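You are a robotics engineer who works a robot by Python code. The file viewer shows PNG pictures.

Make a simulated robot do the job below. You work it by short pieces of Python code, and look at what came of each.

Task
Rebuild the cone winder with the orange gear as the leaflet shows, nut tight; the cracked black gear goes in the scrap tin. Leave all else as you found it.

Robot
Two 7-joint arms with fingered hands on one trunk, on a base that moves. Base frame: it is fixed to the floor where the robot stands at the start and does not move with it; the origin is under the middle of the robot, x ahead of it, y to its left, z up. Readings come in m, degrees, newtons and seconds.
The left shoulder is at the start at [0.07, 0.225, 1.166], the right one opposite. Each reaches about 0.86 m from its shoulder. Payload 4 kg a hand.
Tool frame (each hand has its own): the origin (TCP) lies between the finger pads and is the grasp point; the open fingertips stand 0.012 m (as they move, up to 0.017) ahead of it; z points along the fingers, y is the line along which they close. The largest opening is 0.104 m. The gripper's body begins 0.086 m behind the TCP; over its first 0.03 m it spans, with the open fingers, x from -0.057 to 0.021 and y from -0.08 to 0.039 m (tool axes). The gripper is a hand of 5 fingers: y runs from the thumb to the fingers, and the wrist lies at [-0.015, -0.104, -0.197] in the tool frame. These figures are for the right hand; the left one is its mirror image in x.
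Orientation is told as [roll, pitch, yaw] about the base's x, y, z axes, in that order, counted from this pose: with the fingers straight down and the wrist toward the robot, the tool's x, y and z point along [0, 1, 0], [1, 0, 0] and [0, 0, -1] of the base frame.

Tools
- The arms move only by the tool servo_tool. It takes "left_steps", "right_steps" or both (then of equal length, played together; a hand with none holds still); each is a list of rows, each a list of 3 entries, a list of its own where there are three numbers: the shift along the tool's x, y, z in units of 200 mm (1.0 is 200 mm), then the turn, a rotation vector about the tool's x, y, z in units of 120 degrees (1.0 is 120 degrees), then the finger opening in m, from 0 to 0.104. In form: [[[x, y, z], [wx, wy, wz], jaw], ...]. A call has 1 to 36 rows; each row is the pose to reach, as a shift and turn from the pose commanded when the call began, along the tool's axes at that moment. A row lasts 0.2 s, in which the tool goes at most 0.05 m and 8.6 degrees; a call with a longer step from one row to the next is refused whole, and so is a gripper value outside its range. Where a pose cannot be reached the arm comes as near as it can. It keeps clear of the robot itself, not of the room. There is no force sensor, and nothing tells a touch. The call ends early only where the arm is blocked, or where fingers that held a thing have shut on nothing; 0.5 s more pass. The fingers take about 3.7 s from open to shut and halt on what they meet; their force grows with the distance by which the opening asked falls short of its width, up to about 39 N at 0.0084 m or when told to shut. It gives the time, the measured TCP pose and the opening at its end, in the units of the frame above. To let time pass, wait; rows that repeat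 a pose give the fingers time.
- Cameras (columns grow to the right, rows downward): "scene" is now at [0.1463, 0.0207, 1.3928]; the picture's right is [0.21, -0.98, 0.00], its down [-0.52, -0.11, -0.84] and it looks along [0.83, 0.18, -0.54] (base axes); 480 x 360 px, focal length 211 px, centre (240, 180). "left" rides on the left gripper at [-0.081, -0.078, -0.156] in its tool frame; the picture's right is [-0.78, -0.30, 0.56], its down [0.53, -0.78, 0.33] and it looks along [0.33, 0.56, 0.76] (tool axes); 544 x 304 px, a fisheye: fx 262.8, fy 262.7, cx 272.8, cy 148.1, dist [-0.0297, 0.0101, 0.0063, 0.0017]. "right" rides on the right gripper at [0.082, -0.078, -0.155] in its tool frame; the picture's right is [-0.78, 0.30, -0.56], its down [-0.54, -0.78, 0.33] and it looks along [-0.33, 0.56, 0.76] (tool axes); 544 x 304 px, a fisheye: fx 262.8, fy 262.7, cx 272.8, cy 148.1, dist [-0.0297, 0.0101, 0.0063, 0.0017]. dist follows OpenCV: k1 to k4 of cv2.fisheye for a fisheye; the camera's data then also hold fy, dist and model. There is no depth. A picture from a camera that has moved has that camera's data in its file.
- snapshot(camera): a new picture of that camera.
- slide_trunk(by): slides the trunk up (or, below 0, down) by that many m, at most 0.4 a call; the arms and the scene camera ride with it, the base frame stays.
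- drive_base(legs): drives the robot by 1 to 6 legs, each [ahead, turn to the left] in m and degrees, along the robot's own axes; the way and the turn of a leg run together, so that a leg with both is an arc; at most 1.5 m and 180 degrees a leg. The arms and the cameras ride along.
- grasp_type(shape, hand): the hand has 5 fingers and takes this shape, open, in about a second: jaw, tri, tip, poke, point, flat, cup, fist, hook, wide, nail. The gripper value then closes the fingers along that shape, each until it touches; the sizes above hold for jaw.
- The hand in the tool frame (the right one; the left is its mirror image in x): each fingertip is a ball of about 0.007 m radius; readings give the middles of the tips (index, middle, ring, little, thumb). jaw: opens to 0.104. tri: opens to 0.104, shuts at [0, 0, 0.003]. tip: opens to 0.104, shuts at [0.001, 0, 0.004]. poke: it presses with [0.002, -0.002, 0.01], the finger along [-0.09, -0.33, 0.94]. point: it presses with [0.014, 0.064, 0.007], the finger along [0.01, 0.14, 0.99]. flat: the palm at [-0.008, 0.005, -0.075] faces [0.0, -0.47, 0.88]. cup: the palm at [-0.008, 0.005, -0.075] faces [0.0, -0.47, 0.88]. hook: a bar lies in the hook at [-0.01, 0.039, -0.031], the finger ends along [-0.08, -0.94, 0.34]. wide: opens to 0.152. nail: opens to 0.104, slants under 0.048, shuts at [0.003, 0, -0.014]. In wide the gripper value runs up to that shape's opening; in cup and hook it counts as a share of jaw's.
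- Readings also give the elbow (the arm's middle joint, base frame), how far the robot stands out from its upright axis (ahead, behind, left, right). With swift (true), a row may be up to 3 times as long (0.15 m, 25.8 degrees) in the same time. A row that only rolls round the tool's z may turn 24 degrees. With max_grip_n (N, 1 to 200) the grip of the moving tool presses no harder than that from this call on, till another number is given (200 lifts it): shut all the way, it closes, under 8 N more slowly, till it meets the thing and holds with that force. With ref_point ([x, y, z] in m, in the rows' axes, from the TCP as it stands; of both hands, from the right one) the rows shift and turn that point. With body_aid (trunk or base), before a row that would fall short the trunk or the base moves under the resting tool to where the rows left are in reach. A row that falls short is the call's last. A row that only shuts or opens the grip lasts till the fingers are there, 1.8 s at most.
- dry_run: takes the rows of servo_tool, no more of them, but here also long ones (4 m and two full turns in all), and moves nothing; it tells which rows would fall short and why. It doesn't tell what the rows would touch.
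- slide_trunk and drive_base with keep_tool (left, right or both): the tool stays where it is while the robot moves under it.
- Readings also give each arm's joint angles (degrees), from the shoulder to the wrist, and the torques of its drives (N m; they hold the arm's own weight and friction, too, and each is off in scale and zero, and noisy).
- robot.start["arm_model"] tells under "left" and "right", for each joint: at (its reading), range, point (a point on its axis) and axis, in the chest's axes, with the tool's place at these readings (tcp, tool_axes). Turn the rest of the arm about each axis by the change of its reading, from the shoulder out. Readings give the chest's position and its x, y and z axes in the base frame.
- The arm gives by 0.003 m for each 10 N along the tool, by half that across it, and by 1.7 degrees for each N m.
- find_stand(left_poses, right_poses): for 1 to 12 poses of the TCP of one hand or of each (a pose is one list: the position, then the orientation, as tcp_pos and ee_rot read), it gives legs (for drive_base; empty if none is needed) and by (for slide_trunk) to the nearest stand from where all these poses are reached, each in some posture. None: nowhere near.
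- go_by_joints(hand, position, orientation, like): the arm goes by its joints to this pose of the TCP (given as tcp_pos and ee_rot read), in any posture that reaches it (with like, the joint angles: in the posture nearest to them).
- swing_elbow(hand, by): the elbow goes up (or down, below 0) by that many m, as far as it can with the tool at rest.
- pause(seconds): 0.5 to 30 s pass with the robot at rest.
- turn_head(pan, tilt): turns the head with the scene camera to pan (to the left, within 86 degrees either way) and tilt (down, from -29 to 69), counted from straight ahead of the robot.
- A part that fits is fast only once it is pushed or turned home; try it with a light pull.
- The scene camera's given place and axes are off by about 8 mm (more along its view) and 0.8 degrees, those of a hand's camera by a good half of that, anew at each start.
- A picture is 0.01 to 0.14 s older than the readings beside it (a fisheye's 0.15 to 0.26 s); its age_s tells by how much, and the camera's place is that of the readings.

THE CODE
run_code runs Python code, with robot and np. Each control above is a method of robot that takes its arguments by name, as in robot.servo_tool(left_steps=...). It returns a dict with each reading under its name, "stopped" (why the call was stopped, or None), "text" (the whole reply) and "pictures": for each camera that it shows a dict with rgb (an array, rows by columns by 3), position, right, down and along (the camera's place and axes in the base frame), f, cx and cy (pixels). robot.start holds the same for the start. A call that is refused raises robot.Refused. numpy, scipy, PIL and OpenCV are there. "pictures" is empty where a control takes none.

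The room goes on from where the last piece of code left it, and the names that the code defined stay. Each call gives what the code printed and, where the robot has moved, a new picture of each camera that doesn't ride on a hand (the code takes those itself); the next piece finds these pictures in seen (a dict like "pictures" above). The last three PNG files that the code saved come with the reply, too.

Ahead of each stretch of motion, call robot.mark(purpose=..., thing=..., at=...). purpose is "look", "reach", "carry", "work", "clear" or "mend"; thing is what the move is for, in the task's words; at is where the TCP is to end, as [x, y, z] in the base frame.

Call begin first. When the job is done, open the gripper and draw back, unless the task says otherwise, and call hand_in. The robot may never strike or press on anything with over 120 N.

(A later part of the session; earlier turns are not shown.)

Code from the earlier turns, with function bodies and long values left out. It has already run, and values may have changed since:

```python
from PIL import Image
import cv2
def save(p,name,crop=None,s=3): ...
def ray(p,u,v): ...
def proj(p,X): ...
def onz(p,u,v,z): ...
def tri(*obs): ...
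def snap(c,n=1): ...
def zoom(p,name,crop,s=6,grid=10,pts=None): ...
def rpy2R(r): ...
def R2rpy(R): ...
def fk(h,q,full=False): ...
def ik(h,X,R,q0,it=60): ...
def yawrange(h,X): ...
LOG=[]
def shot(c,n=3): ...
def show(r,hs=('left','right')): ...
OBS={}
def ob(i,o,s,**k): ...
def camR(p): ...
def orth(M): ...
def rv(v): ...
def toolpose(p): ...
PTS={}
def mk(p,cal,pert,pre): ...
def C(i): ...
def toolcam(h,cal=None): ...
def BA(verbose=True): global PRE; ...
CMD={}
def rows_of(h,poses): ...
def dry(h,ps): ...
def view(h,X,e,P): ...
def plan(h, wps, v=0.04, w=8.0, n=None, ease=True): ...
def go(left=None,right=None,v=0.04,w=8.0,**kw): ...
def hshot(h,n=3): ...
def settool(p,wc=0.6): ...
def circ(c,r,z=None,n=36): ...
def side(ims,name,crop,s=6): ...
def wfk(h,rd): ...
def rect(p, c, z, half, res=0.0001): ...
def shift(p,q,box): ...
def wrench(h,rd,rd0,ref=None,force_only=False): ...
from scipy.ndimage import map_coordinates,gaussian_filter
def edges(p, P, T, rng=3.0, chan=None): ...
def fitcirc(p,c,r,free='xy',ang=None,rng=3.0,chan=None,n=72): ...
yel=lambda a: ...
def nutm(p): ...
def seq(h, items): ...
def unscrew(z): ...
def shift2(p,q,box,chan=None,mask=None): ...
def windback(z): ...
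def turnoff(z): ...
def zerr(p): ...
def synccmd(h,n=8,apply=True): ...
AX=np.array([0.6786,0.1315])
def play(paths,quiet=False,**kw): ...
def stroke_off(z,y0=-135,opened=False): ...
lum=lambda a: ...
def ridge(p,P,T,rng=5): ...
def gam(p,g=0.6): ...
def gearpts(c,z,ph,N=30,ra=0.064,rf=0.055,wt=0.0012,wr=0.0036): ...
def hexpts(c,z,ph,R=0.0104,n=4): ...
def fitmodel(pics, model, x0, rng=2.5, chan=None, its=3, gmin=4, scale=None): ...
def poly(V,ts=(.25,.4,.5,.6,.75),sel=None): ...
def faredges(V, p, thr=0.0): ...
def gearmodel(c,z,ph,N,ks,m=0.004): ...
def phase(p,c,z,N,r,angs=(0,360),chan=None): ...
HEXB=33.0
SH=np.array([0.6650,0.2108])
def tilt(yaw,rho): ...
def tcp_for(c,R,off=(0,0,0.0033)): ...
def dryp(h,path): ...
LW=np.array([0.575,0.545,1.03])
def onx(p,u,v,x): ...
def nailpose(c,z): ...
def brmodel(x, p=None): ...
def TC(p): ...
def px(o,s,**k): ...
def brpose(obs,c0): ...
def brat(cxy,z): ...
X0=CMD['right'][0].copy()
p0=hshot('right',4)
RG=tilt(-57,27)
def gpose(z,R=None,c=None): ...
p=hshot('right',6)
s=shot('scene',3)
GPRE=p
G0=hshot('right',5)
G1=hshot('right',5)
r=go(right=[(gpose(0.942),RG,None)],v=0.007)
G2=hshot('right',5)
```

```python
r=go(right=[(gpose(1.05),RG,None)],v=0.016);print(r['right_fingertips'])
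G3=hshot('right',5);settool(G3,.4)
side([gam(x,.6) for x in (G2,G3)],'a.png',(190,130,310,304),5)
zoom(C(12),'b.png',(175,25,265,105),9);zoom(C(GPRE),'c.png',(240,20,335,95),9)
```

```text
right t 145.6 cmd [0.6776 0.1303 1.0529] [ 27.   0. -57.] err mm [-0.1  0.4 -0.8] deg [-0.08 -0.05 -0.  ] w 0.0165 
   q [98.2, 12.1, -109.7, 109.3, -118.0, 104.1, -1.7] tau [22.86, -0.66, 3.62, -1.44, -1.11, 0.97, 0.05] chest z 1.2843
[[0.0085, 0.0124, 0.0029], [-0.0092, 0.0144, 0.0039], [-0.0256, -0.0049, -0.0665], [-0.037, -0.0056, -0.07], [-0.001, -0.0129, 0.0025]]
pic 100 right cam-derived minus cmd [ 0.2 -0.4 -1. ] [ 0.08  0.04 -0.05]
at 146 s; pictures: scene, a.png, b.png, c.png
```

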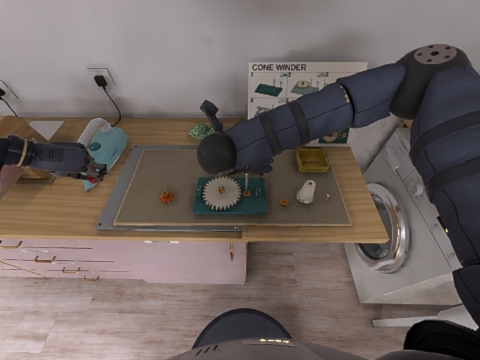

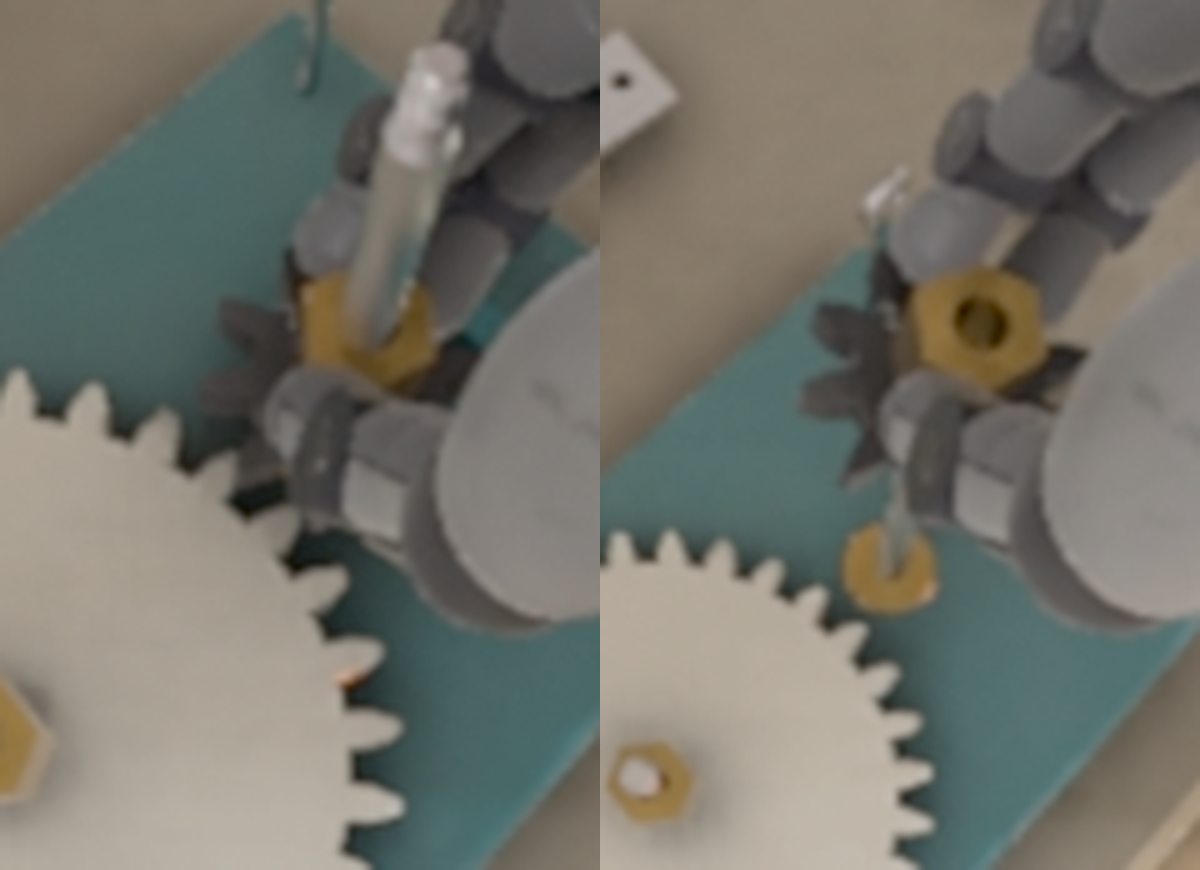

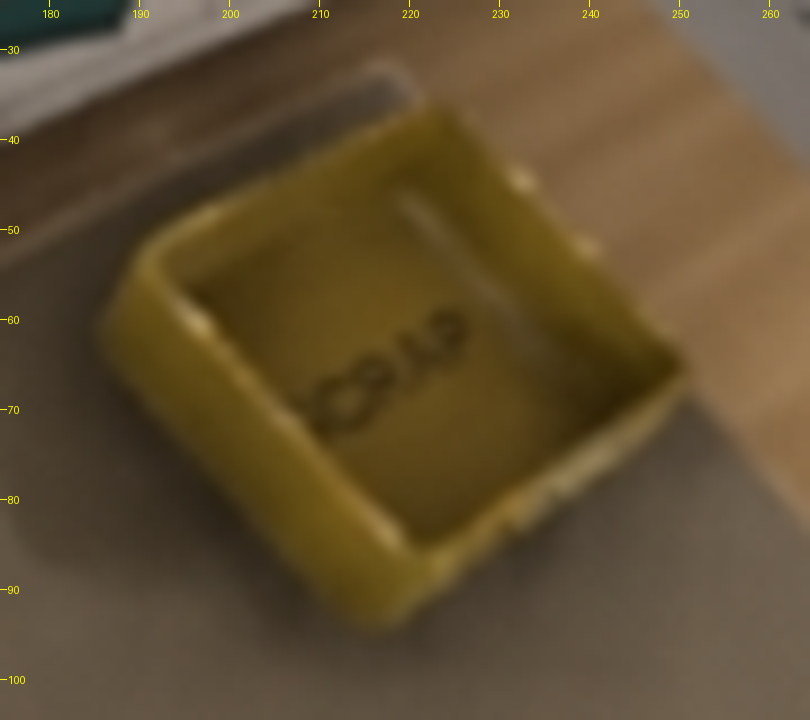

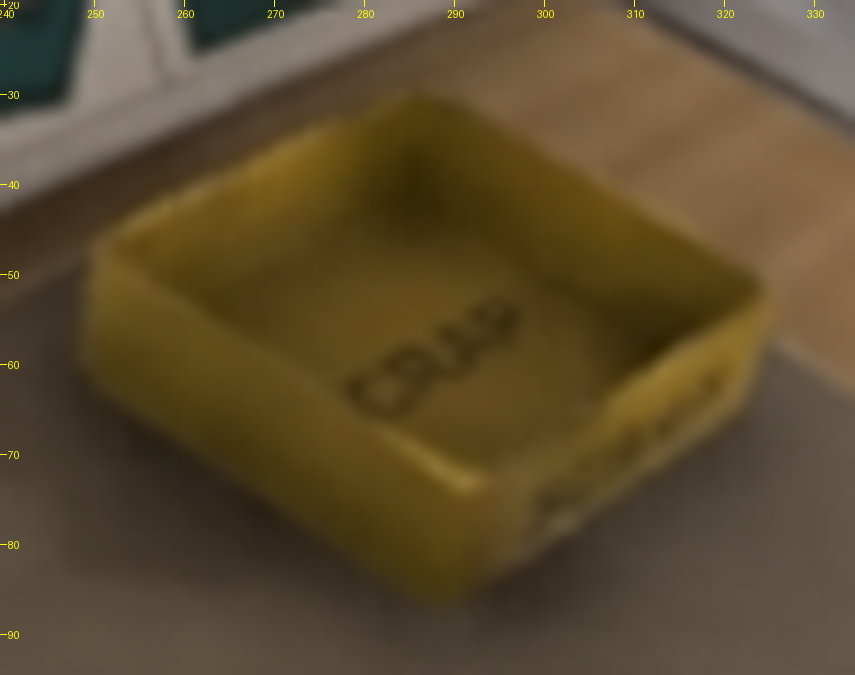

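```python
a=px((175,25),9,BR=(445,97),FR=(692,367),FL=(420,575),BL=(135,250),R=(378,378));b=px((240,20),9,BR=(420,83),FR=(778,285),FL=(475,495),BL=(85,240),R=(415,370))
c_=px((100,90),5,BR=(1120,297),FR=(1145,385),FL=(1000,383),BL=(981,295))
T={k:tri(*([(C(12),*a[k]),(C(GPRE),*b[k])]+([(C(9),*c_[k])] if k in c_ else []))) for k in a};print(T)
TIN=np.mean([T[k][0] for k in ('BR','FR','FL','BL')],0);print(TIN)
RT=tilt(-25,12)
path=seq('right',[([(gpose(1.058,RG,AX+[0.035,-0.02]),RG,None),(gpose(1.04,RT,[0.81,0.01]),tilt(-38,18),None),(gpose(0.99,RT,TIN+[-0.008,0.01,0]),RT,None),(gpose(0.955,RT,TIN),RT,None)],dict(v=0.035))])
dryp('right',path+[(gpose(0.912,RT,TIN),RT,0.006)])
```

```text
{'BR': (array([ 0.921 , -0.1262,  0.9106]), [0.002, 0.002, 0.0016]), 'FR': (array([ 0.835 , -0.1398,  0.9104]), [0.0004, 0.0008, 0.0004]), 'FL': (array([ 0.8126, -0.0374,  0.9171]), [0.0008, 0.0006, 0.0004]), 'BL': (array([ 0.8971, -0.0222,  0.9196]), [0.0014, 0.0013, 0.0008]), 'R': (array([ 0.8677, -0.0817,  0.8874]), [0.0009, 0.0009])}
[ 0.8664 -0.0814  0.9144]
every row is in reach
at 146 s; pictures: scene
```

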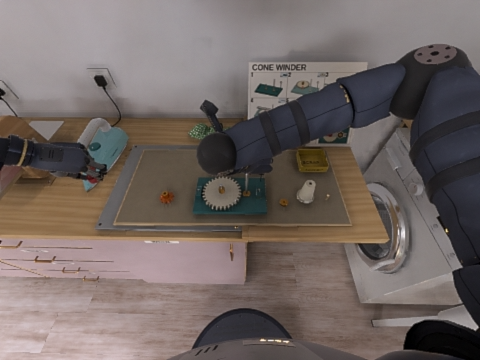

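```python
robot.mark(purpose='carry',thing='cracked black gear',at=gpose(0.913,RT,TIN).tolist())
path=seq('right',[([(gpose(1.058,RG,AX+[0.035,-0.02]),RG,None),(gpose(1.04,RT,[0.81,0.01]),tilt(-38,18),None),(gpose(0.99,RT,TIN+[-0.008,0.01,0]),RT,None),(gpose(0.955,RT,TIN),RT,None),(gpose(0.93,RT,TIN),RT,None)],dict(v=0.03)),([(gpose(0.9135,RT,TIN),RT,None)],dict(v=0.006,ease=False))])
r=play({'right':path})
p=hshot('right',4);print(zerr(p));save(gam(p,.7),'a.png',None,2)
```

```text
right t 149.1 cmd [ 0.8666 -0.0822  0.9167] [ 12.   0. -25.] err mm [ 1.2 -0.5  0.4] deg [-0.18 -0.14 -0.  ] w 0.0166 
   q [90.9, 42.9, -124.8, 86.0, -135.1, 50.1, -63.7] tau [23.5, -0.69, 3.67, -2.05, -1.28, 0.27, 0.09] chest z 1.2863
pic 101 right cam-derived minus cmd [ 1.2 -1.9 -0.4] [-0.15  0.02 -0.02]
-2.1772121303609282e-05
at 149 s; pictures: scene, a.png
```

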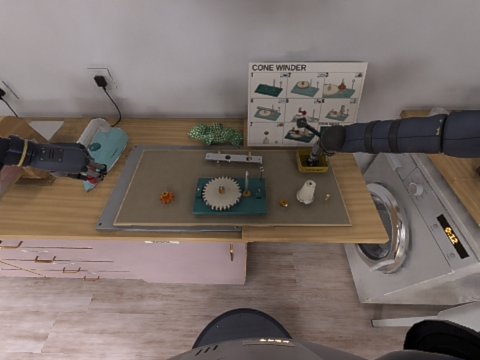

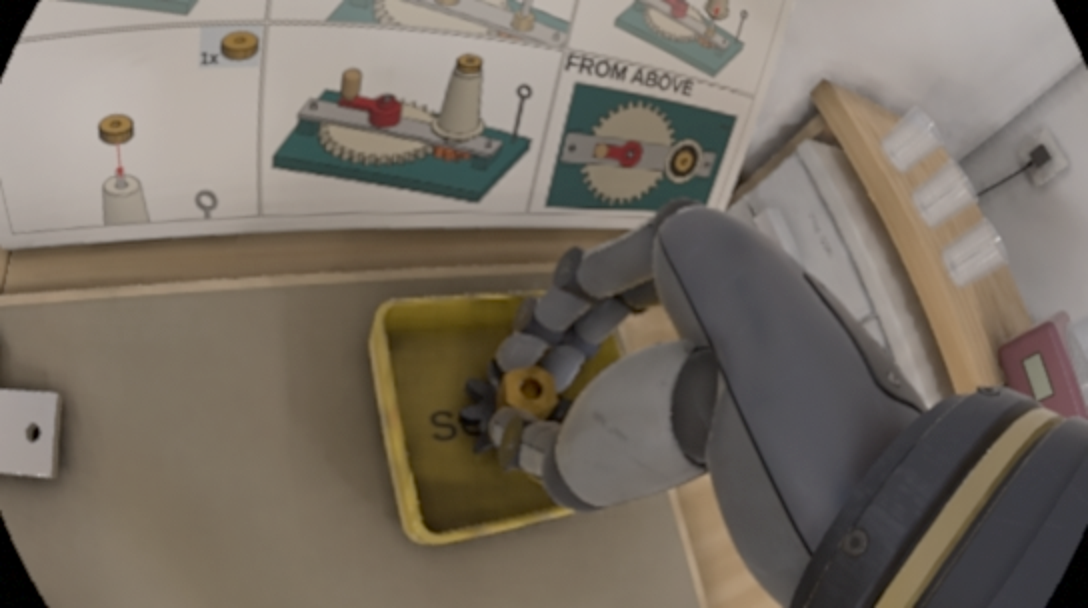

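```python
robot.mark(purpose='clear',thing='cracked black gear',at=gpose(1.0,RT,TIN).tolist())
r=play({'right':seq('right',[([(gpose(0.912,RT,TIN),None,None)],{}),([(None,None,0.034)],{})])})
p=hshot('right',3);side([gam(p,.7)],'c.png',(170,130,330,290),4)
OG=PTS['org'].copy();settool(LOG[72],.4)
org=lambda a:100*(a[...,0]-a[...,2])/(a.sum(2)+30)
print('orange teeth',[(i,phase(C(i),OG,0.8905,10,(.019,.021),chan=org)) for i in (5,10,48,52,63,72,13)])
print('big gear',[(x['id'],phase(C(x),SH,0.909,30,(.059,.061),a)) for x,a in ((GPRE,(-66,78)),(G3,(-126,78)))])
V=hexpts(SH,0.929,33,n=1)
print('big hex',fitmodel([C(GPRE)],lambda x,p:poly(hexpts(x[:2],0.9292,x[2],x[3],1)),[*SH,5,0.0107]),fitmodel([C(GPRE)],lambda x,p:poly(hexpts(x[:2],0.9292,x[2],x[3],1)),[*SH,35,0.0107]))
Image.fromarray(np.hstack([rect(C(i),OG,0.9115,0.025,0.000125) for i in (10,63,72,48)])).save('a.png')
Image.fromarray(np.hstack([rect(C(i),OG,0.891,0.03,0.00015) for i in (10,63,72,48)])).save('b.png')
```

```text
right t 150.7 cmd [ 0.8666 -0.0822  0.9152] [ 12.   0. -25.] err mm [ 1.1 -0.7  0.6] deg [-0.18 -0.14 -0.  ] w 0.032 
   q [90.7, 42.8, -124.7, 85.8, -135.2, 50.0, -63.6] tau [23.54, -0.71, 3.53, -2.07, -1.15, 0.32, 0.04] chest z 1.2863
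pic 102 right cam-derived minus cmd [ 1.5 -0.8 -0.3] [-0.17 -0.14 -0.1 ]
orange teeth [(5, 16.3), (10, 11.81), (48, -5.95), (52, -11.97), (63, 11.69), (72, 12.67), (13, 9.17)]
big gear [(94, -2.12), (100, -1.65)]
big hex (array([0.6642, 0.2111, 4.7427, 0.0103]), 0.11, 28) (array([ 0.6642,  0.2111, 63.415 ,  0.0104]), 0.13, 30)
at 151 s; pictures: scene, c.png, a.png, b.png
```

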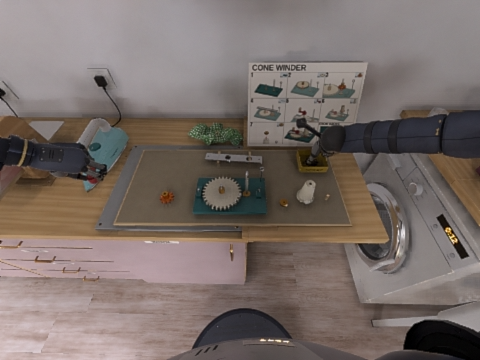

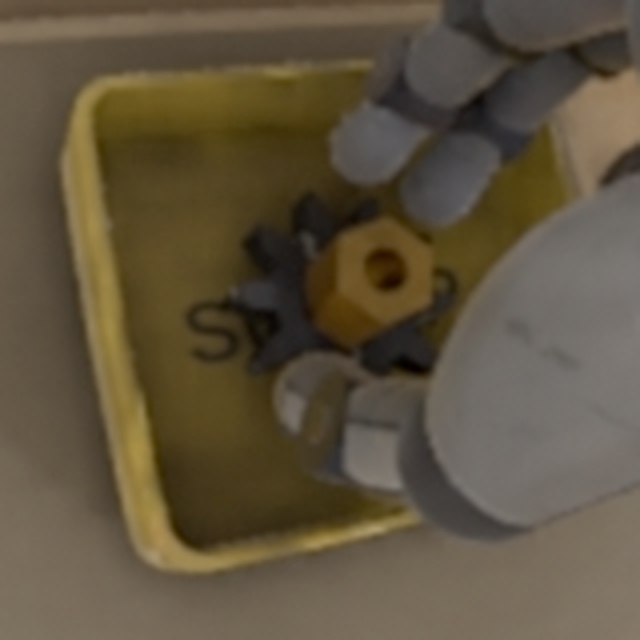

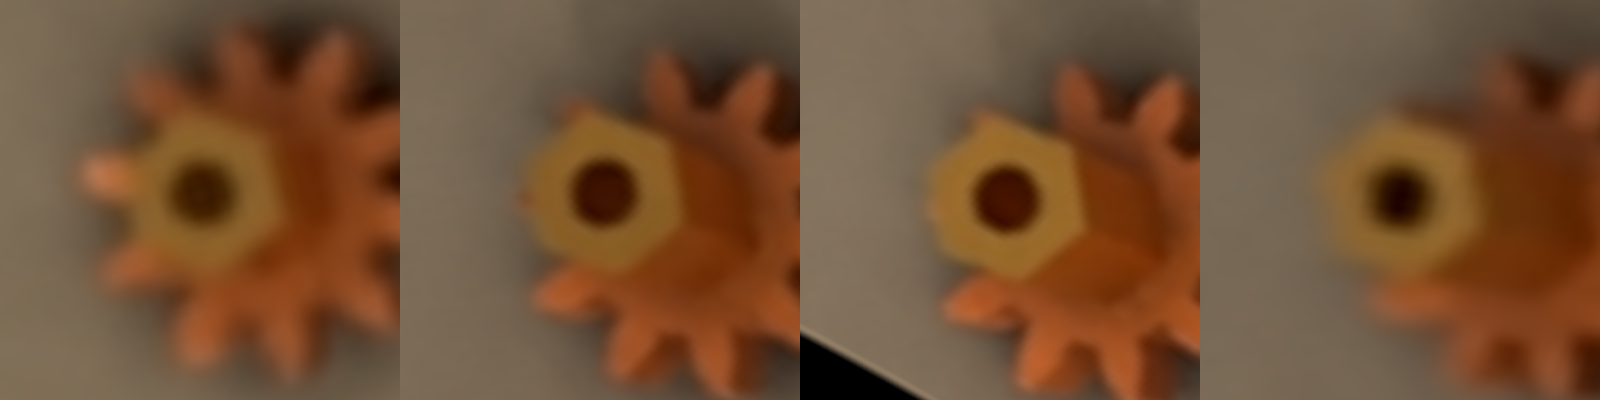

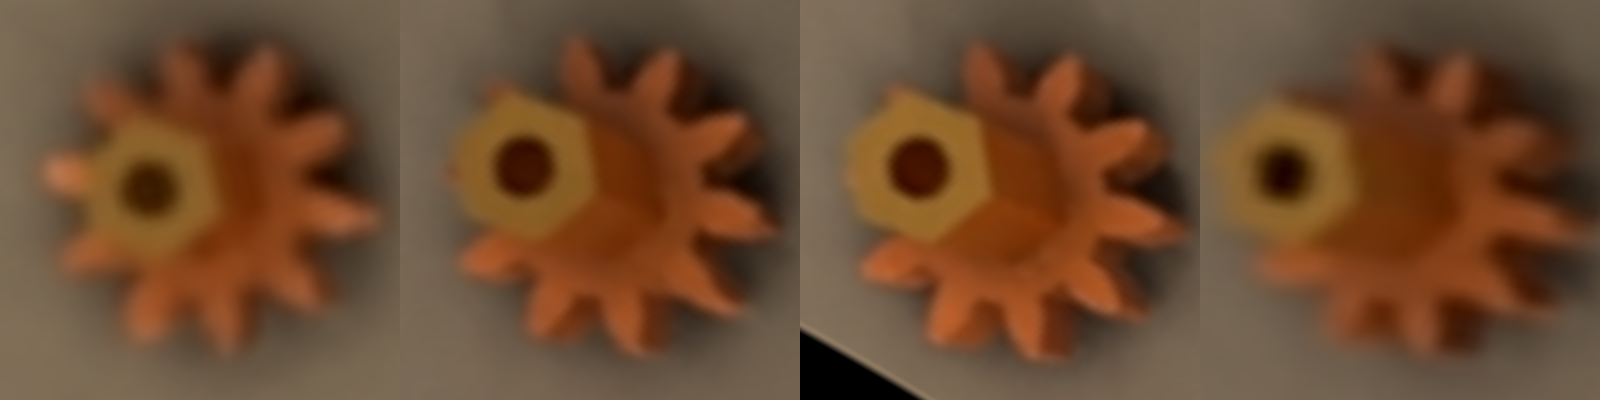

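```python
ob(63,(0,0),2,org=(98.5,203));OBS.pop((63,'org'))
OG[:2]+=[0.0004,-0.0005]
RO=tilt(-20.3,23)
wp=[(gpose(0.97,RT,TIN),RT,0.036),(gpose(1.05,RT,[0.82,0.0]),None,None),(gpose(1.065,RO,[0.72,0.2]),tilt(-22,18),None),(gpose(1.03,RO,[0.65,0.34]),RO,None),(gpose(0.975,RO,OG),RO,None),(gpose(0.945,RO,OG),RO,None)]
dryp('right',plan('right',wp+[(gpose(0.9025,RO,OG),RO,None)]))
robot.mark(purpose='reach',thing='orange gear',at=gpose(0.9025,RO,OG).tolist())
r=go(right=wp,left=[(LW+[-0.02,0.035,0],None,None)],v=0.038)
p=hshot('right',5);q=hshot('left',3);settool(p,.4)
zoom(C(p),'a.png',(200,150,320,270),8,10,np.vstack([hexpts(OG,0.9115,9.7,0.0105),gearpts(OG,0.891,9.7,10,0.024,0.015,0.001,0.003)]));save(q,'b.png',None,2)
```

```text
right hand would fall short: row 19 (row 19: the arm would meet the robot's body; short by 0.005 m and 0.0 degrees; the last pose is in reach with the trunk moved by -0.05 m; with body_aid the robot looks for a place from which the rows are in reach)
left t 155.0 cmd [0.555 0.58  1.03 ] [ 20.   0. -72.] err mm [-0.1  1.2 -0.9] deg [-0.06 -0.13  0.  ] w 0.0267 
   q [26.1, 65.0, -15.0, 87.7, 101.8, -79.0, -89.5] tau [11.18, 11.4, 6.99, 2.68, 0.59, 0.49, 0.06] chest z 1.2863
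right t 155.0 cmd [0.6247 0.3903 0.948 ] [ 23.   -0.  -20.3] err mm [ 0.8 -0.4 -0.5] deg [0.03 0.09 0.2 ] w 0.0338 
   q [70.8, -18.2, -99.3, 65.6, -148.2, 85.5, -44.6] tau [21.24, -5.15, 3.02, 0.19, -1.49, 0.29, 0.07] chest z 1.2863
pic 103 right cam-derived minus cmd [ 0.5 -1.2 -0.8] [0.13 0.13 0.18]
pic 104 left cam-derived minus cmd [-0.1  1.5 -1.1] [ 0.04 -0.14  0.02]
at 155 s; pictures: scene, a.png, b.png
```

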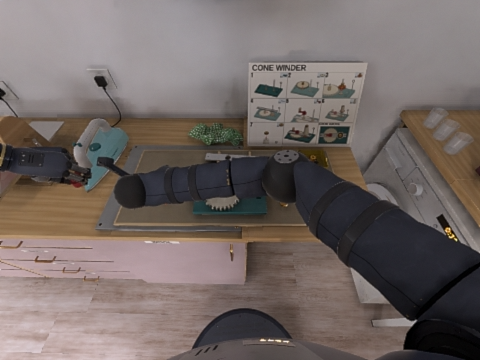

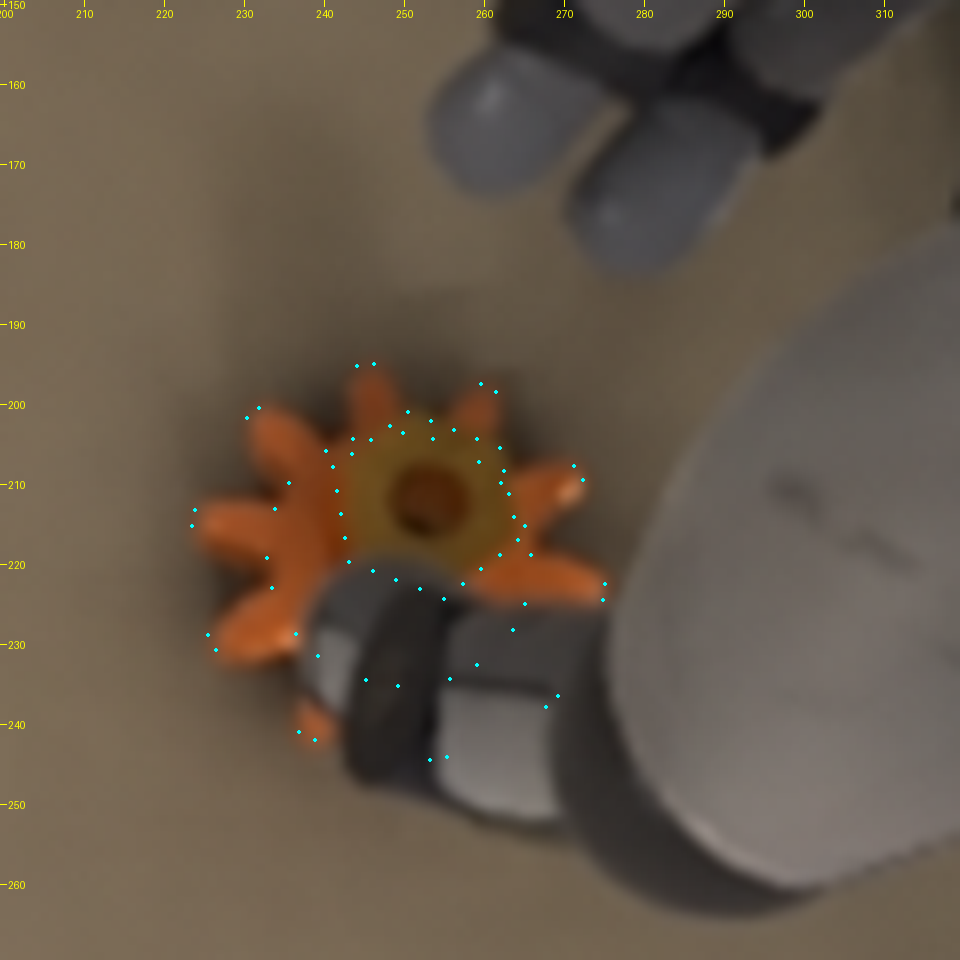

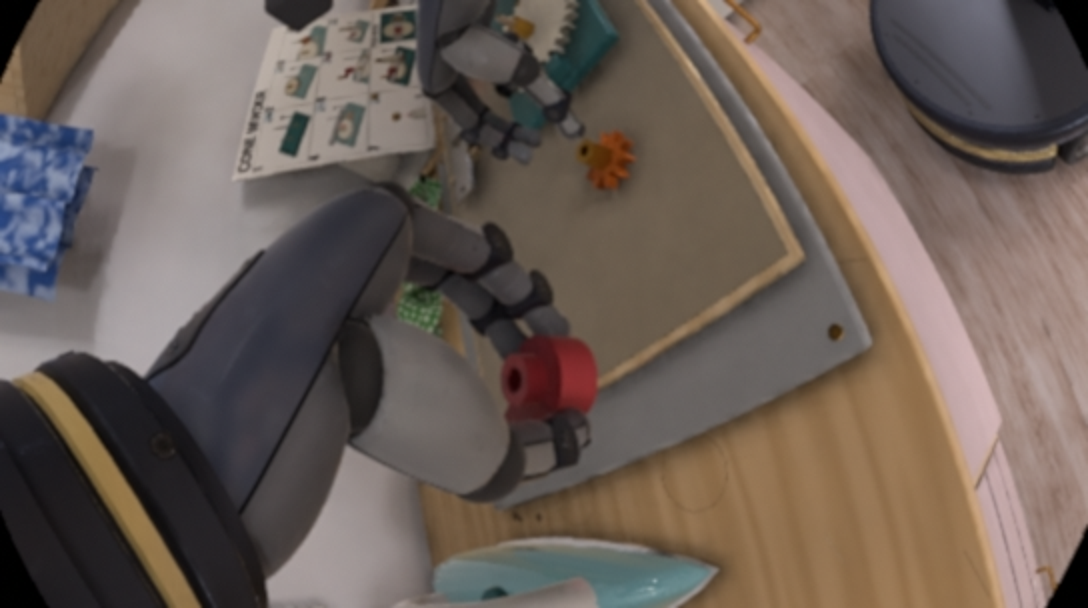

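```python
r=robot.slide_trunk(by=-0.032);LAST=r;show(r)
for h in CMD: CMD[h][0]=CMD[h][0]-[0,0,0.032]
synccmd('right');synccmd('left')
OG[:2]+=[-0.0002,-0.0002]
dryp('right',plan('right',[(gpose(0.9022,RO,OG),RO,0.028)],v=0.005))
```

```text
stopped: None clock 156.0
left [0.5548, 0.5792, 0.9973] [20.1, -0.1, -72.0] 0.0267 [26.0, 64.7, -14.5, 87.7, 101.4, -79.3, -89.3]
right [0.6242, 0.3895, 0.9165] [23.2, 0.1, -20.1] 0.0338 [70.8, -18.2, -99.3, 65.7, -148.1, 85.5, -44.6]
right aim [0.6249 0.3899 0.9154] [ 22.99   0.   -20.29] change mm [ 0.27 -0.44 -0.59] deg [-0.    0.    0.01] rms 0.00027
left aim [0.555  0.5802 0.9974] [ 20.  -0. -72.] change mm [-0.01  0.15 -0.61] deg [-0.  0.  0.] rms 0.00028
every row is in reach
at 156 s; pictures: scene
```

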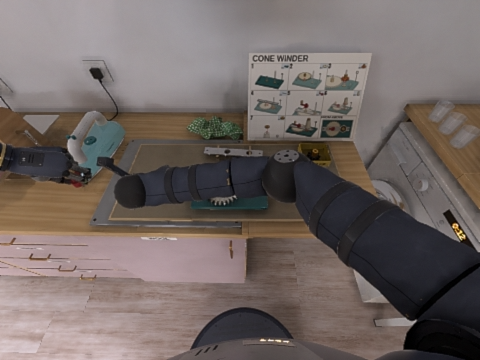

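```python
r=go(right=[(gpose(0.9022,RO,OG),RO,0.028)],v=0.005);print(r['right_fingertips'])
O0=hshot('right',5);print(zerr(O0))
assert zerr(O0)<0.002
r=go(right=[(None,None,0.006)],max_grip_n=16);print(r['right_fingertips'])
O1=hshot('right',5);q=hshot('left',4)
side([gam(x,.7) for x in (O0,O1)],'a.png',(210,145,300,245),8);side([q],'b.png',(240,20,340,110),8)
```

```text
right t 157.1 cmd [0.6245 0.3901 0.9052] [ 23.   -0.  -20.3] err mm [-0.7 -1.7 -1.1] deg [0.03 0.09 0.1 ] w 0.0277 
   q [67.8, -18.1, -97.4, 64.7, -151.7, 85.6, -46.1] tau [21.02, -5.61, 3.11, 0.07, -1.51, 0.34, 0.03] chest z 1.2533
[[0.0078, 0.0224, 0.0041], [-0.0086, 0.021, 0.0043], [-0.025, -0.0074, -0.0547], [-0.037, -0.0077, -0.0618], [-0.0006, -0.0212, 0.0028]]
pic 105 right cam-derived minus cmd [ 0.2  0.1 -0.5] [0.1  0.16 0.18]
-0.0010246275714432818
right t 158.4 cmd [0.6245 0.3901 0.9052] [ 23.   -0.  -20.3] err mm [ 0.6 -0.9  1.2] deg [-0.   0.   0.1] w 0.0191 
   q [68.0, -18.1, -97.4, 64.8, -151.7, 85.8, -46.1] tau [19.73, -5.76, 2.8, 0.28, -0.89, 0.25, 0.01] chest z 1.2533
[[0.0096, 0.0137, 0.0034], [-0.0086, 0.0149, 0.0025], [-0.0253, -0.0078, -0.0604], [-0.0357, -0.0063, -0.0658], [0.0011, -0.0137, 0.0024]]
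pic 106 right cam-derived minus cmd [1.1 0.  0.2] [0.06 0.04 0.2 ]
pic 107 left cam-derived minus cmd [-0.9  0.1 -0.2] [-0.02 -0.07  0.05]
at 158 s; pictures: scene, a.png, b.png
```

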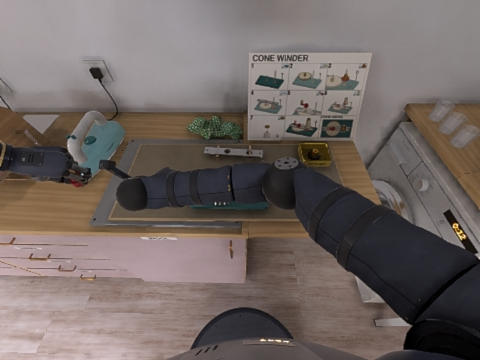

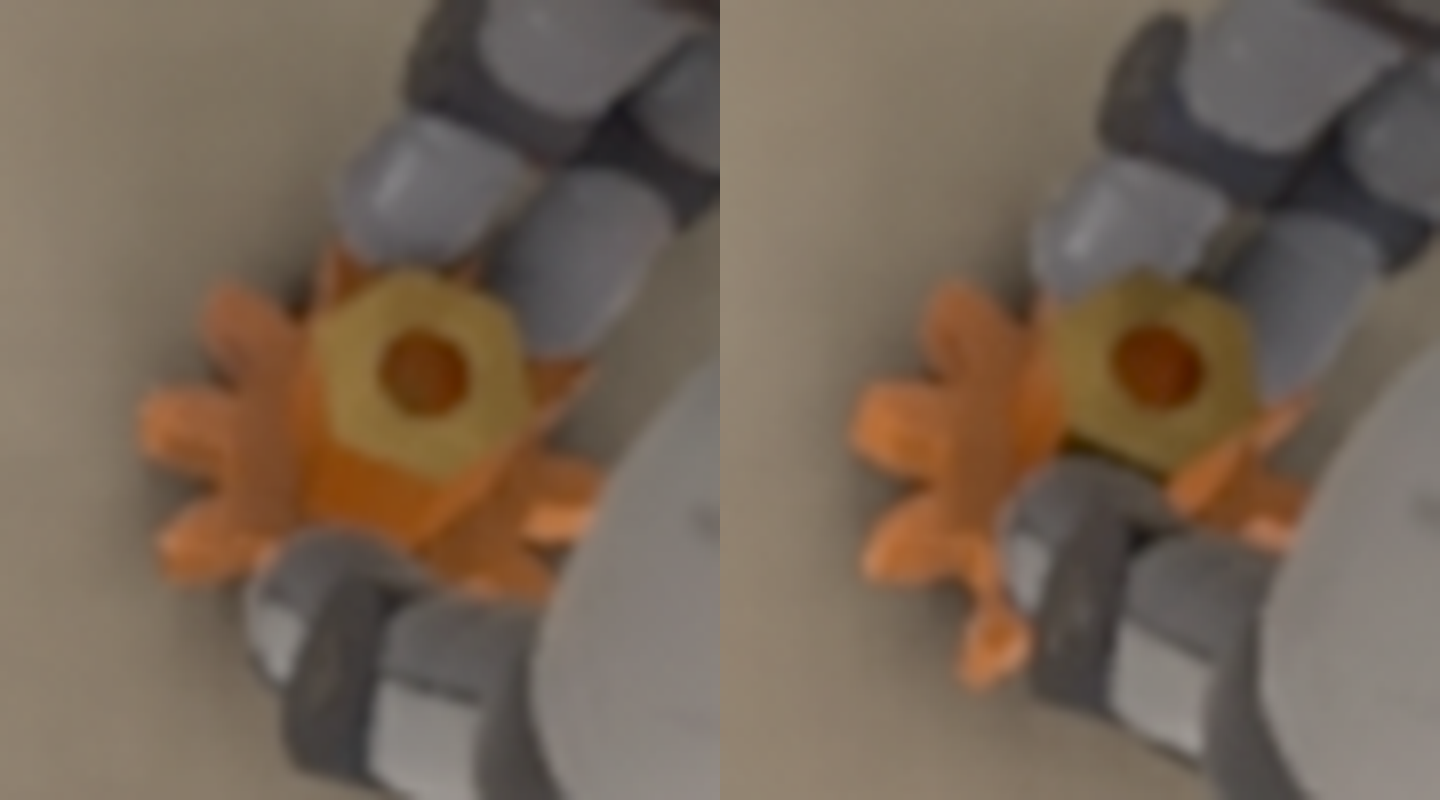

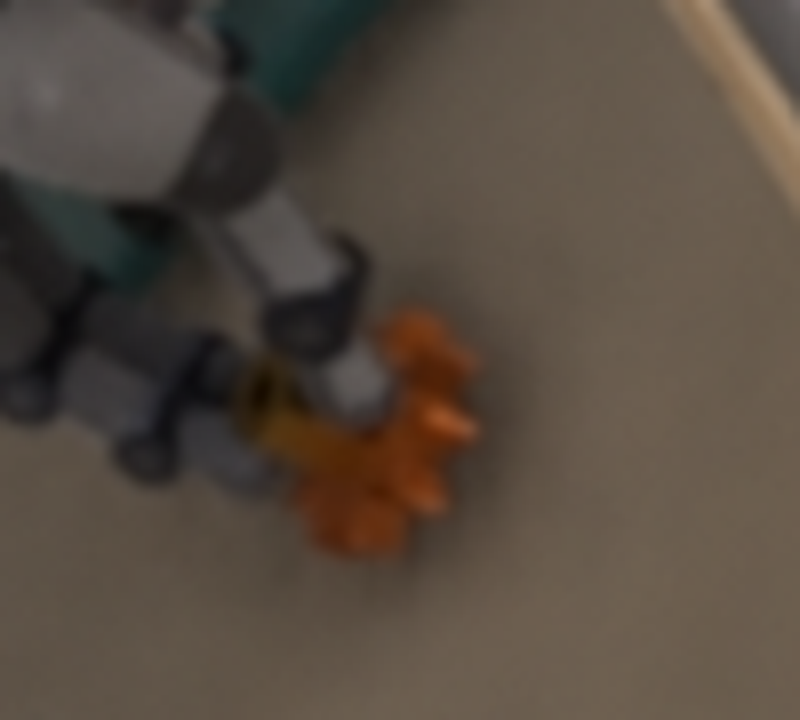

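```python
robot.mark(purpose='carry',thing='orange gear',at=gpose(0.92).tolist())
r=go(right=[(gpose(0.94,RO,OG),None,None),(gpose(0.985,RO,OG+[0.003,-0.015,0]),None,None)],v=0.025);print(r['right_fingertips'])
O2=hshot('right',6);q=hshot('left',5);settool(O2,.4);settool(q,.4)
side([gam(x,.7) for x in (O0,O2)],'a.png',(215,160,295,240),10);zoom(C(q),'b.png',(215,0,315,80),9)
```

```text
right t 159.8 cmd [0.6275 0.3751 0.988 ] [ 23.   -0.  -20.3] err mm [ 0.2 -1.6 -0. ] deg [0.22 0.02 0.3 ] w 0.0156 
   q [75.1, -13.7, -90.8, 76.0, -147.0, 94.5, -48.5] tau [22.31, -4.13, 3.74, -0.22, -1.4, 0.27, 0.01] chest z 1.2537
[[0.0083, 0.0137, 0.002], [-0.0089, 0.0142, 0.0028], [-0.0263, -0.0042, -0.0649], [-0.0368, -0.0062, -0.0703], [-0.0001, -0.0115, 0.0024]]
pic 108 right cam-derived minus cmd [ 0.5 -2.4 -0.7] [0.1  0.22 0.24]
pic 109 left cam-derived minus cmd [-0.8  0.3 -0.1] [-0.03 -0.07  0.05]
at 160 s; pictures: scene, a.png, b.png
```

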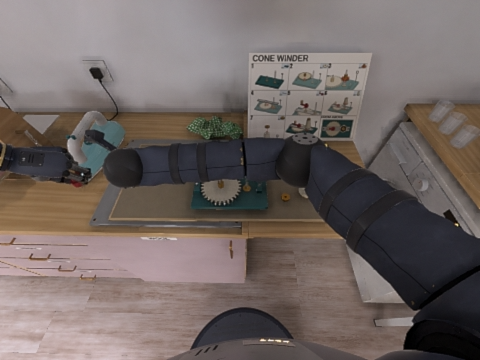

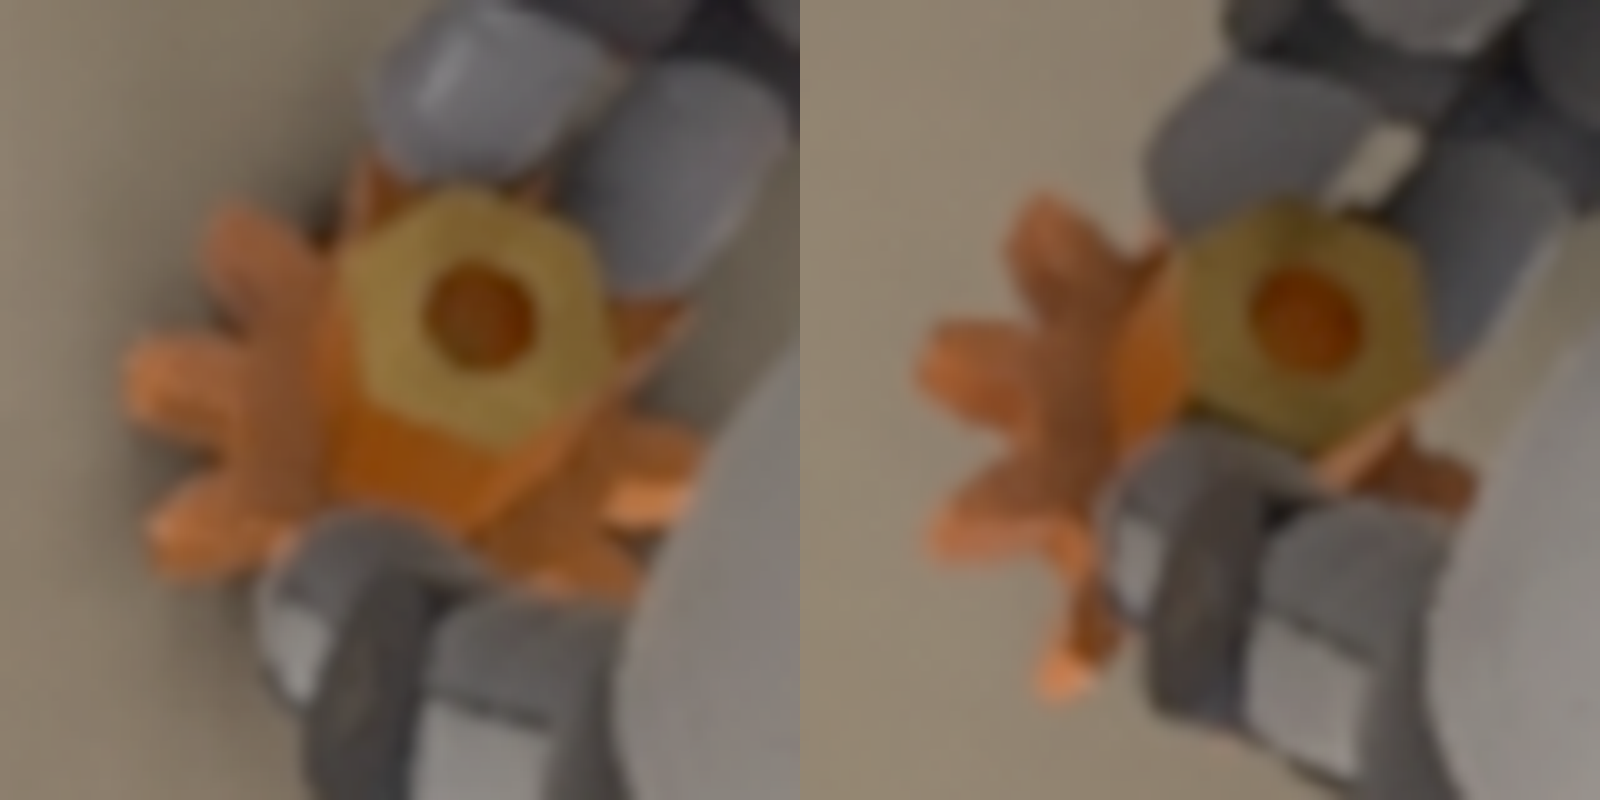

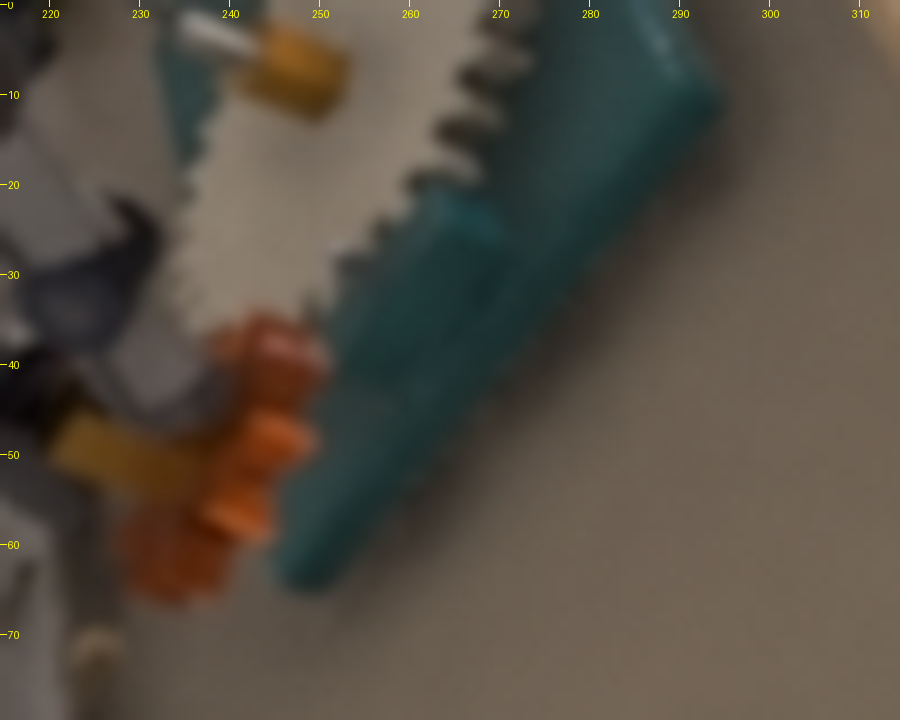

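```python
from scipy.ndimage import binary_dilation,binary_opening
def goutline(N=10,m=0.004,ra=0.024,rf=0.015,bl=0.0004):
    rp=m*N/2;rb=rp*np.cos(np.radians(20));inv=lambda a:np.tan(a)-a
    rs=[rf,rb,rp,(rp+ra)/2,ra];hf=[np.pi/(2*N)-bl/rp+inv(np.radians(20))-inv(np.arccos(min(1,rb/r))) for r in rs];P=[]
    for k in range(N):
        a=2*np.pi*k/N
        P+=[(r*np.cos(a-h),r*np.sin(a-h)) for r,h in zip(rs,hf)]+[(r*np.cos(a+h),r*np.sin(a+h)) for r,h in zip(rs[::-1],hf[::-1])]
    return np.array(P)
SS=6
def fillp(img,cam,P,box,val):
    uv=(proj(cam,P)-box[:2]+.5)*SS-.5;cv2.fillPoly(img,[np.round(uv*16).astype(np.int32)],val,shift=4)
def prism(img,cam,O,z0,z1,c,R,box,vs,vt):
    A=c+np.c_[O,np.full(len(O),z0)]@R.T;B=c+np.c_[O,np.full(len(O),z1)]@R.T
    a=np.round(((proj(cam,A)-box[:2]+.5)*SS-.5)*16).astype(np.int32);b=np.round(((proj(cam,B)-box[:2]+.5)*SS-.5)*16).astype(np.int32)
    for i in range(len(O)): cv2.fillConvexPoly(img,np.array([a[i-1],a[i],b[i],b[i-1]]),vs,shift=4)
    cv2.fillPoly(img,[b],vt,shift=4)
HEXO=hexpts([0,0],0,0,0.0104,1)[:,:2]
def grender(cam,c,R,box,shape=(0.024,0.015,0.0004,0.010,0.030)):
    box=np.array(box);img=np.zeros(((box[3]-box[1])*SS,(box[2]-box[0])*SS),np.uint8)
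    prism(img,cam,goutline(ra=shape[0],rf=shape[1],bl=shape[2]),0,shape[3],c,R,box,1,1);prism(img,cam,HEXO,shape[3],shape[4],c,R,box,1,2)
    fillp(img,cam,c+circ([0,0],0.0043,shape[4],24)@R.T,box,3)
    return np.stack([gaussian_filter(cv2.resize((img==k).astype(np.float32),None,fx=1/SS,fy=1/SS,interpolation=cv2.INTER_AREA),0.9) for k in range(4)],-1)
def feats(p,box):
    a=p['rgb'][box[1]:box[3],box[0]:box[2]].astype(float);s=a.sum(2)+20
    return np.stack([(a[...,0]-a[...,1])/s,(a[...,1]-a[...,2])/s],-1)
def gn(f,x0,steps,its=8):
    x=np.array(x0,float);steps=np.array(steps)
    for it in range(its):
        r=f(x);J=np.stack([(f(x+np.eye(len(x))[i]*steps[i])-f(x-np.eye(len(x))[i]*steps[i]))/2 for i in range(len(x))],1)
        d=np.linalg.lstsq(J,-r,rcond=None)[0];x=x+np.clip(d,-4,4)*steps
    return x,f(x)
def gfit(p,c0,R0g,box=(218,165,292,238),shape=None,fitshape=False,depthsig=0.001):
    cam=toolcam('right');F=feats(p,box);fing=binary_dilation(binary_opening(F.sum(2)<0.075,iterations=1),iterations=2);m=~fing
    sh0=np.array(GSHAPE if shape is None else shape);mid0=c0+R0g[:,2]*0.021;vd=mid0-cam['position'];vd/=np.linalg.norm(vd)
    def pose(x):
        R=R0g@rv(x[3:6]);return mid0+R0g@x[:3]-R[:,2]*0.021,R
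    def f(x):
        c,R=pose(x);L=grender(cam,c,R,box,sh0+x[6:] if fitshape else sh0)[m]
        col=np.linalg.lstsq(L,F[m],rcond=None)[0];r=(L@col-F[m]).ravel()/0.04
        return np.r_[r,x[2]/depthsig*4,(x[3:5]/0.003*4 if fitshape else []),((x[6:]/0.001)*2 if fitshape else [])]
    x,r=gn(f,np.zeros(11 if fitshape else 6),[.0003]*3+[.02]*3+([.0003]*5 if fitshape else []))
    c,R=pose(x);print('shift mm',(x[:3]*1e3).round(2),'turn',np.degrees(x[3:6]).round(1),'shape',((sh0+x[6:])*1e3).round(1) if fitshape else '','rms',r.std().round(2))
    return c,R,(sh0+x[6:] if fitshape else sh0)
GSHAPE=(0.024,0.015,0.0004,0.010,0.030)
settool(O0,.4);Xt,Rt=O0['tool']
c0=Rt.T@(np.array([*OG[:2],0.8815])-Xt);R0g=Rt.T@rv([0,0,np.radians(9.7)])
cA,RA,GSHAPE=gfit(O0,c0,R0g,fitshape=True)
_=gfit(O0,cA,RA)
cB,RB,_=gfit(O2,cA,RA)
def gpts(c,R): 
    O=goutline(ra=GSHAPE[0],rf=GSHAPE[1],bl=GSHAPE[2]);return c+np.vstack([np.c_[O,np.full(len(O),GSHAPE[3])],np.c_[O,np.zeros(len(O))][4::10],hexpts([0,0],GSHAPE[4],0),circ([0,0],.0043,GSHAPE[4],12),[[0,0,0]]])@R.T
zoom(gam(TC(O2),.7),'a.png',(215,160,295,240),10,10,gpts(cB,RB))
X2,R2=O2['tool'];zoom(C(q),'b.png',(210,20,270,80),14,10,X2+gpts(cB,RB)@R2.T)
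```

```text
shift mm [ 1.76 -1.03 -0.18] turn [ 0.1 -0.  -0.3] shape [23.1 17.4  0.8  9.6 30.4] rms 0.72
shift mm [ 0.19 -0.18 -0.6 ] turn [0.8 0.  0. ] shape  rms 0.71
shift mm [-0.2  -1.05 -1.32] turn [ 6.8 -0.4 -3.8] shape  rms 0.87
at 160 s; pictures: a.png, b.png
```

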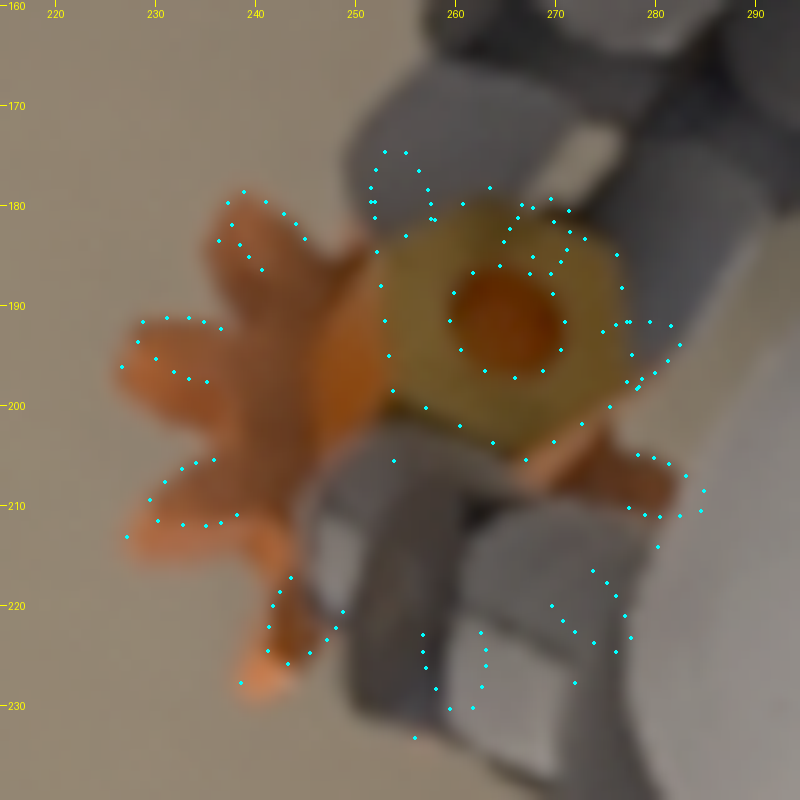

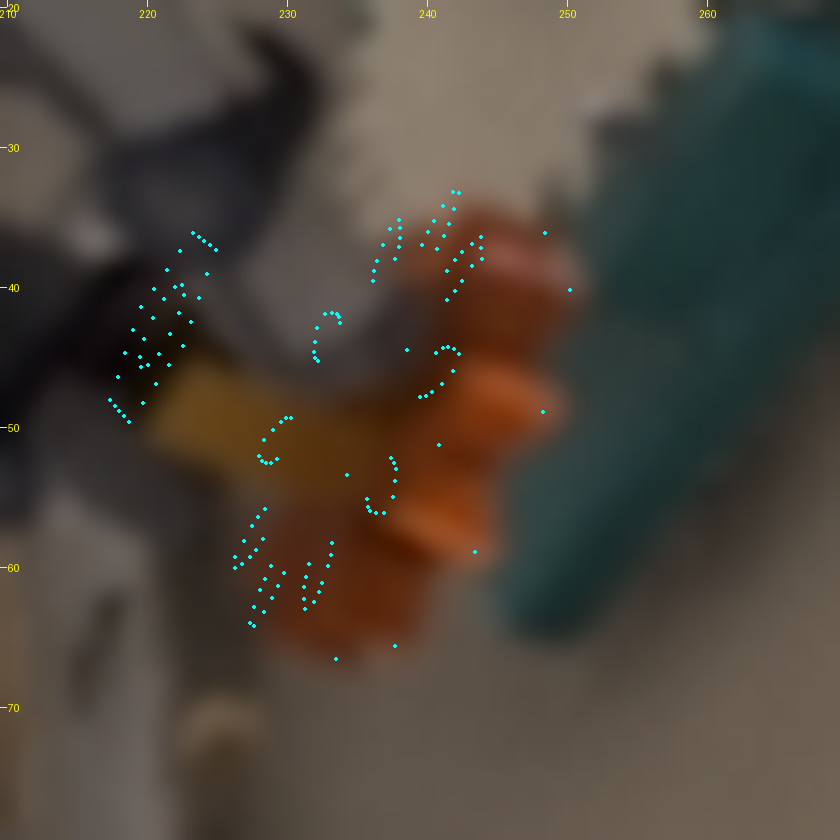

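```python
def hold(c_in,R_in,cw,Rw):
    Rh=Rw@R_in.T;return np.array(cw)-Rh@c_in,Rh
Rz=lambda a:rv([0,0,np.radians(a)])
OPH=-10.0
X,Rh=hold(cB,RB,[*AX,1.022],Rz(OPH));print(X,R2rpy(Rh),'spindle top in tool at the end',cB+RB[:,2]*(1.011-0.899))
r=go(right=[(gpose(1.03,RO,[0.64,0.32]),None,None),(X+[-0.012,0.07,0.018],Rh,None),(X+[-0.002,0.012,0.012],Rh,None),(X,Rh,None)],v=0.03);print(r['right_fingertips'])
O3=hshot('right',6);q=hshot('left',5);settool(O3,.4);settool(q,.4);s=shot('scene',4)
side([gam(x,.7) for x in (O2,O3)],'a.png',(215,160,295,240),10)
zoom(gam(C(O3),.7),'b.png',(100,120,320,304),6,10,np.vstack([circ(AX,.012,0.8985,24),hexpts(SH,0.9292,4),gearpts(SH,0.909,-1.8,30,0.063,0.057),[PTS[k] for k in ('BL','BR','shaft','sp','eye')]]))
```

```text
[0.6768 0.1324 1.0467] [ 16.7087  -2.7235 -35.6832] spindle top in tool at the end [ 0.0254  0.0062 -0.0833]
right t 162.4 cmd [0.6768 0.1324 1.0467] [ 16.7  -2.7 -35.7] err mm [-1.3 -0.6 -0.8] deg [0.15 0.05 0.19] w 0.0162 
   q [102.0, 17.2, -107.5, 113.1, -119.2, 98.3, -28.0] tau [22.01, -0.75, 3.95, -2.17, -1.16, 0.92, 0.03] chest z 1.2529
[[0.0083, 0.0137, 0.002], [-0.0089, 0.0142, 0.0028], [-0.0249, -0.0039, -0.0651], [-0.0368, -0.0062, -0.0703], [-0.0001, -0.0115, 0.0024]]
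pic 110 right cam-derived minus cmd [ 0.4 -1.7 -2.5] [0.17 0.06 0.31]
pic 111 left cam-derived minus cmd [-0.4  0.2 -0.3] [-0.04 -0.05  0.04]
at 162 s; pictures: scene, a.png, b.png
```

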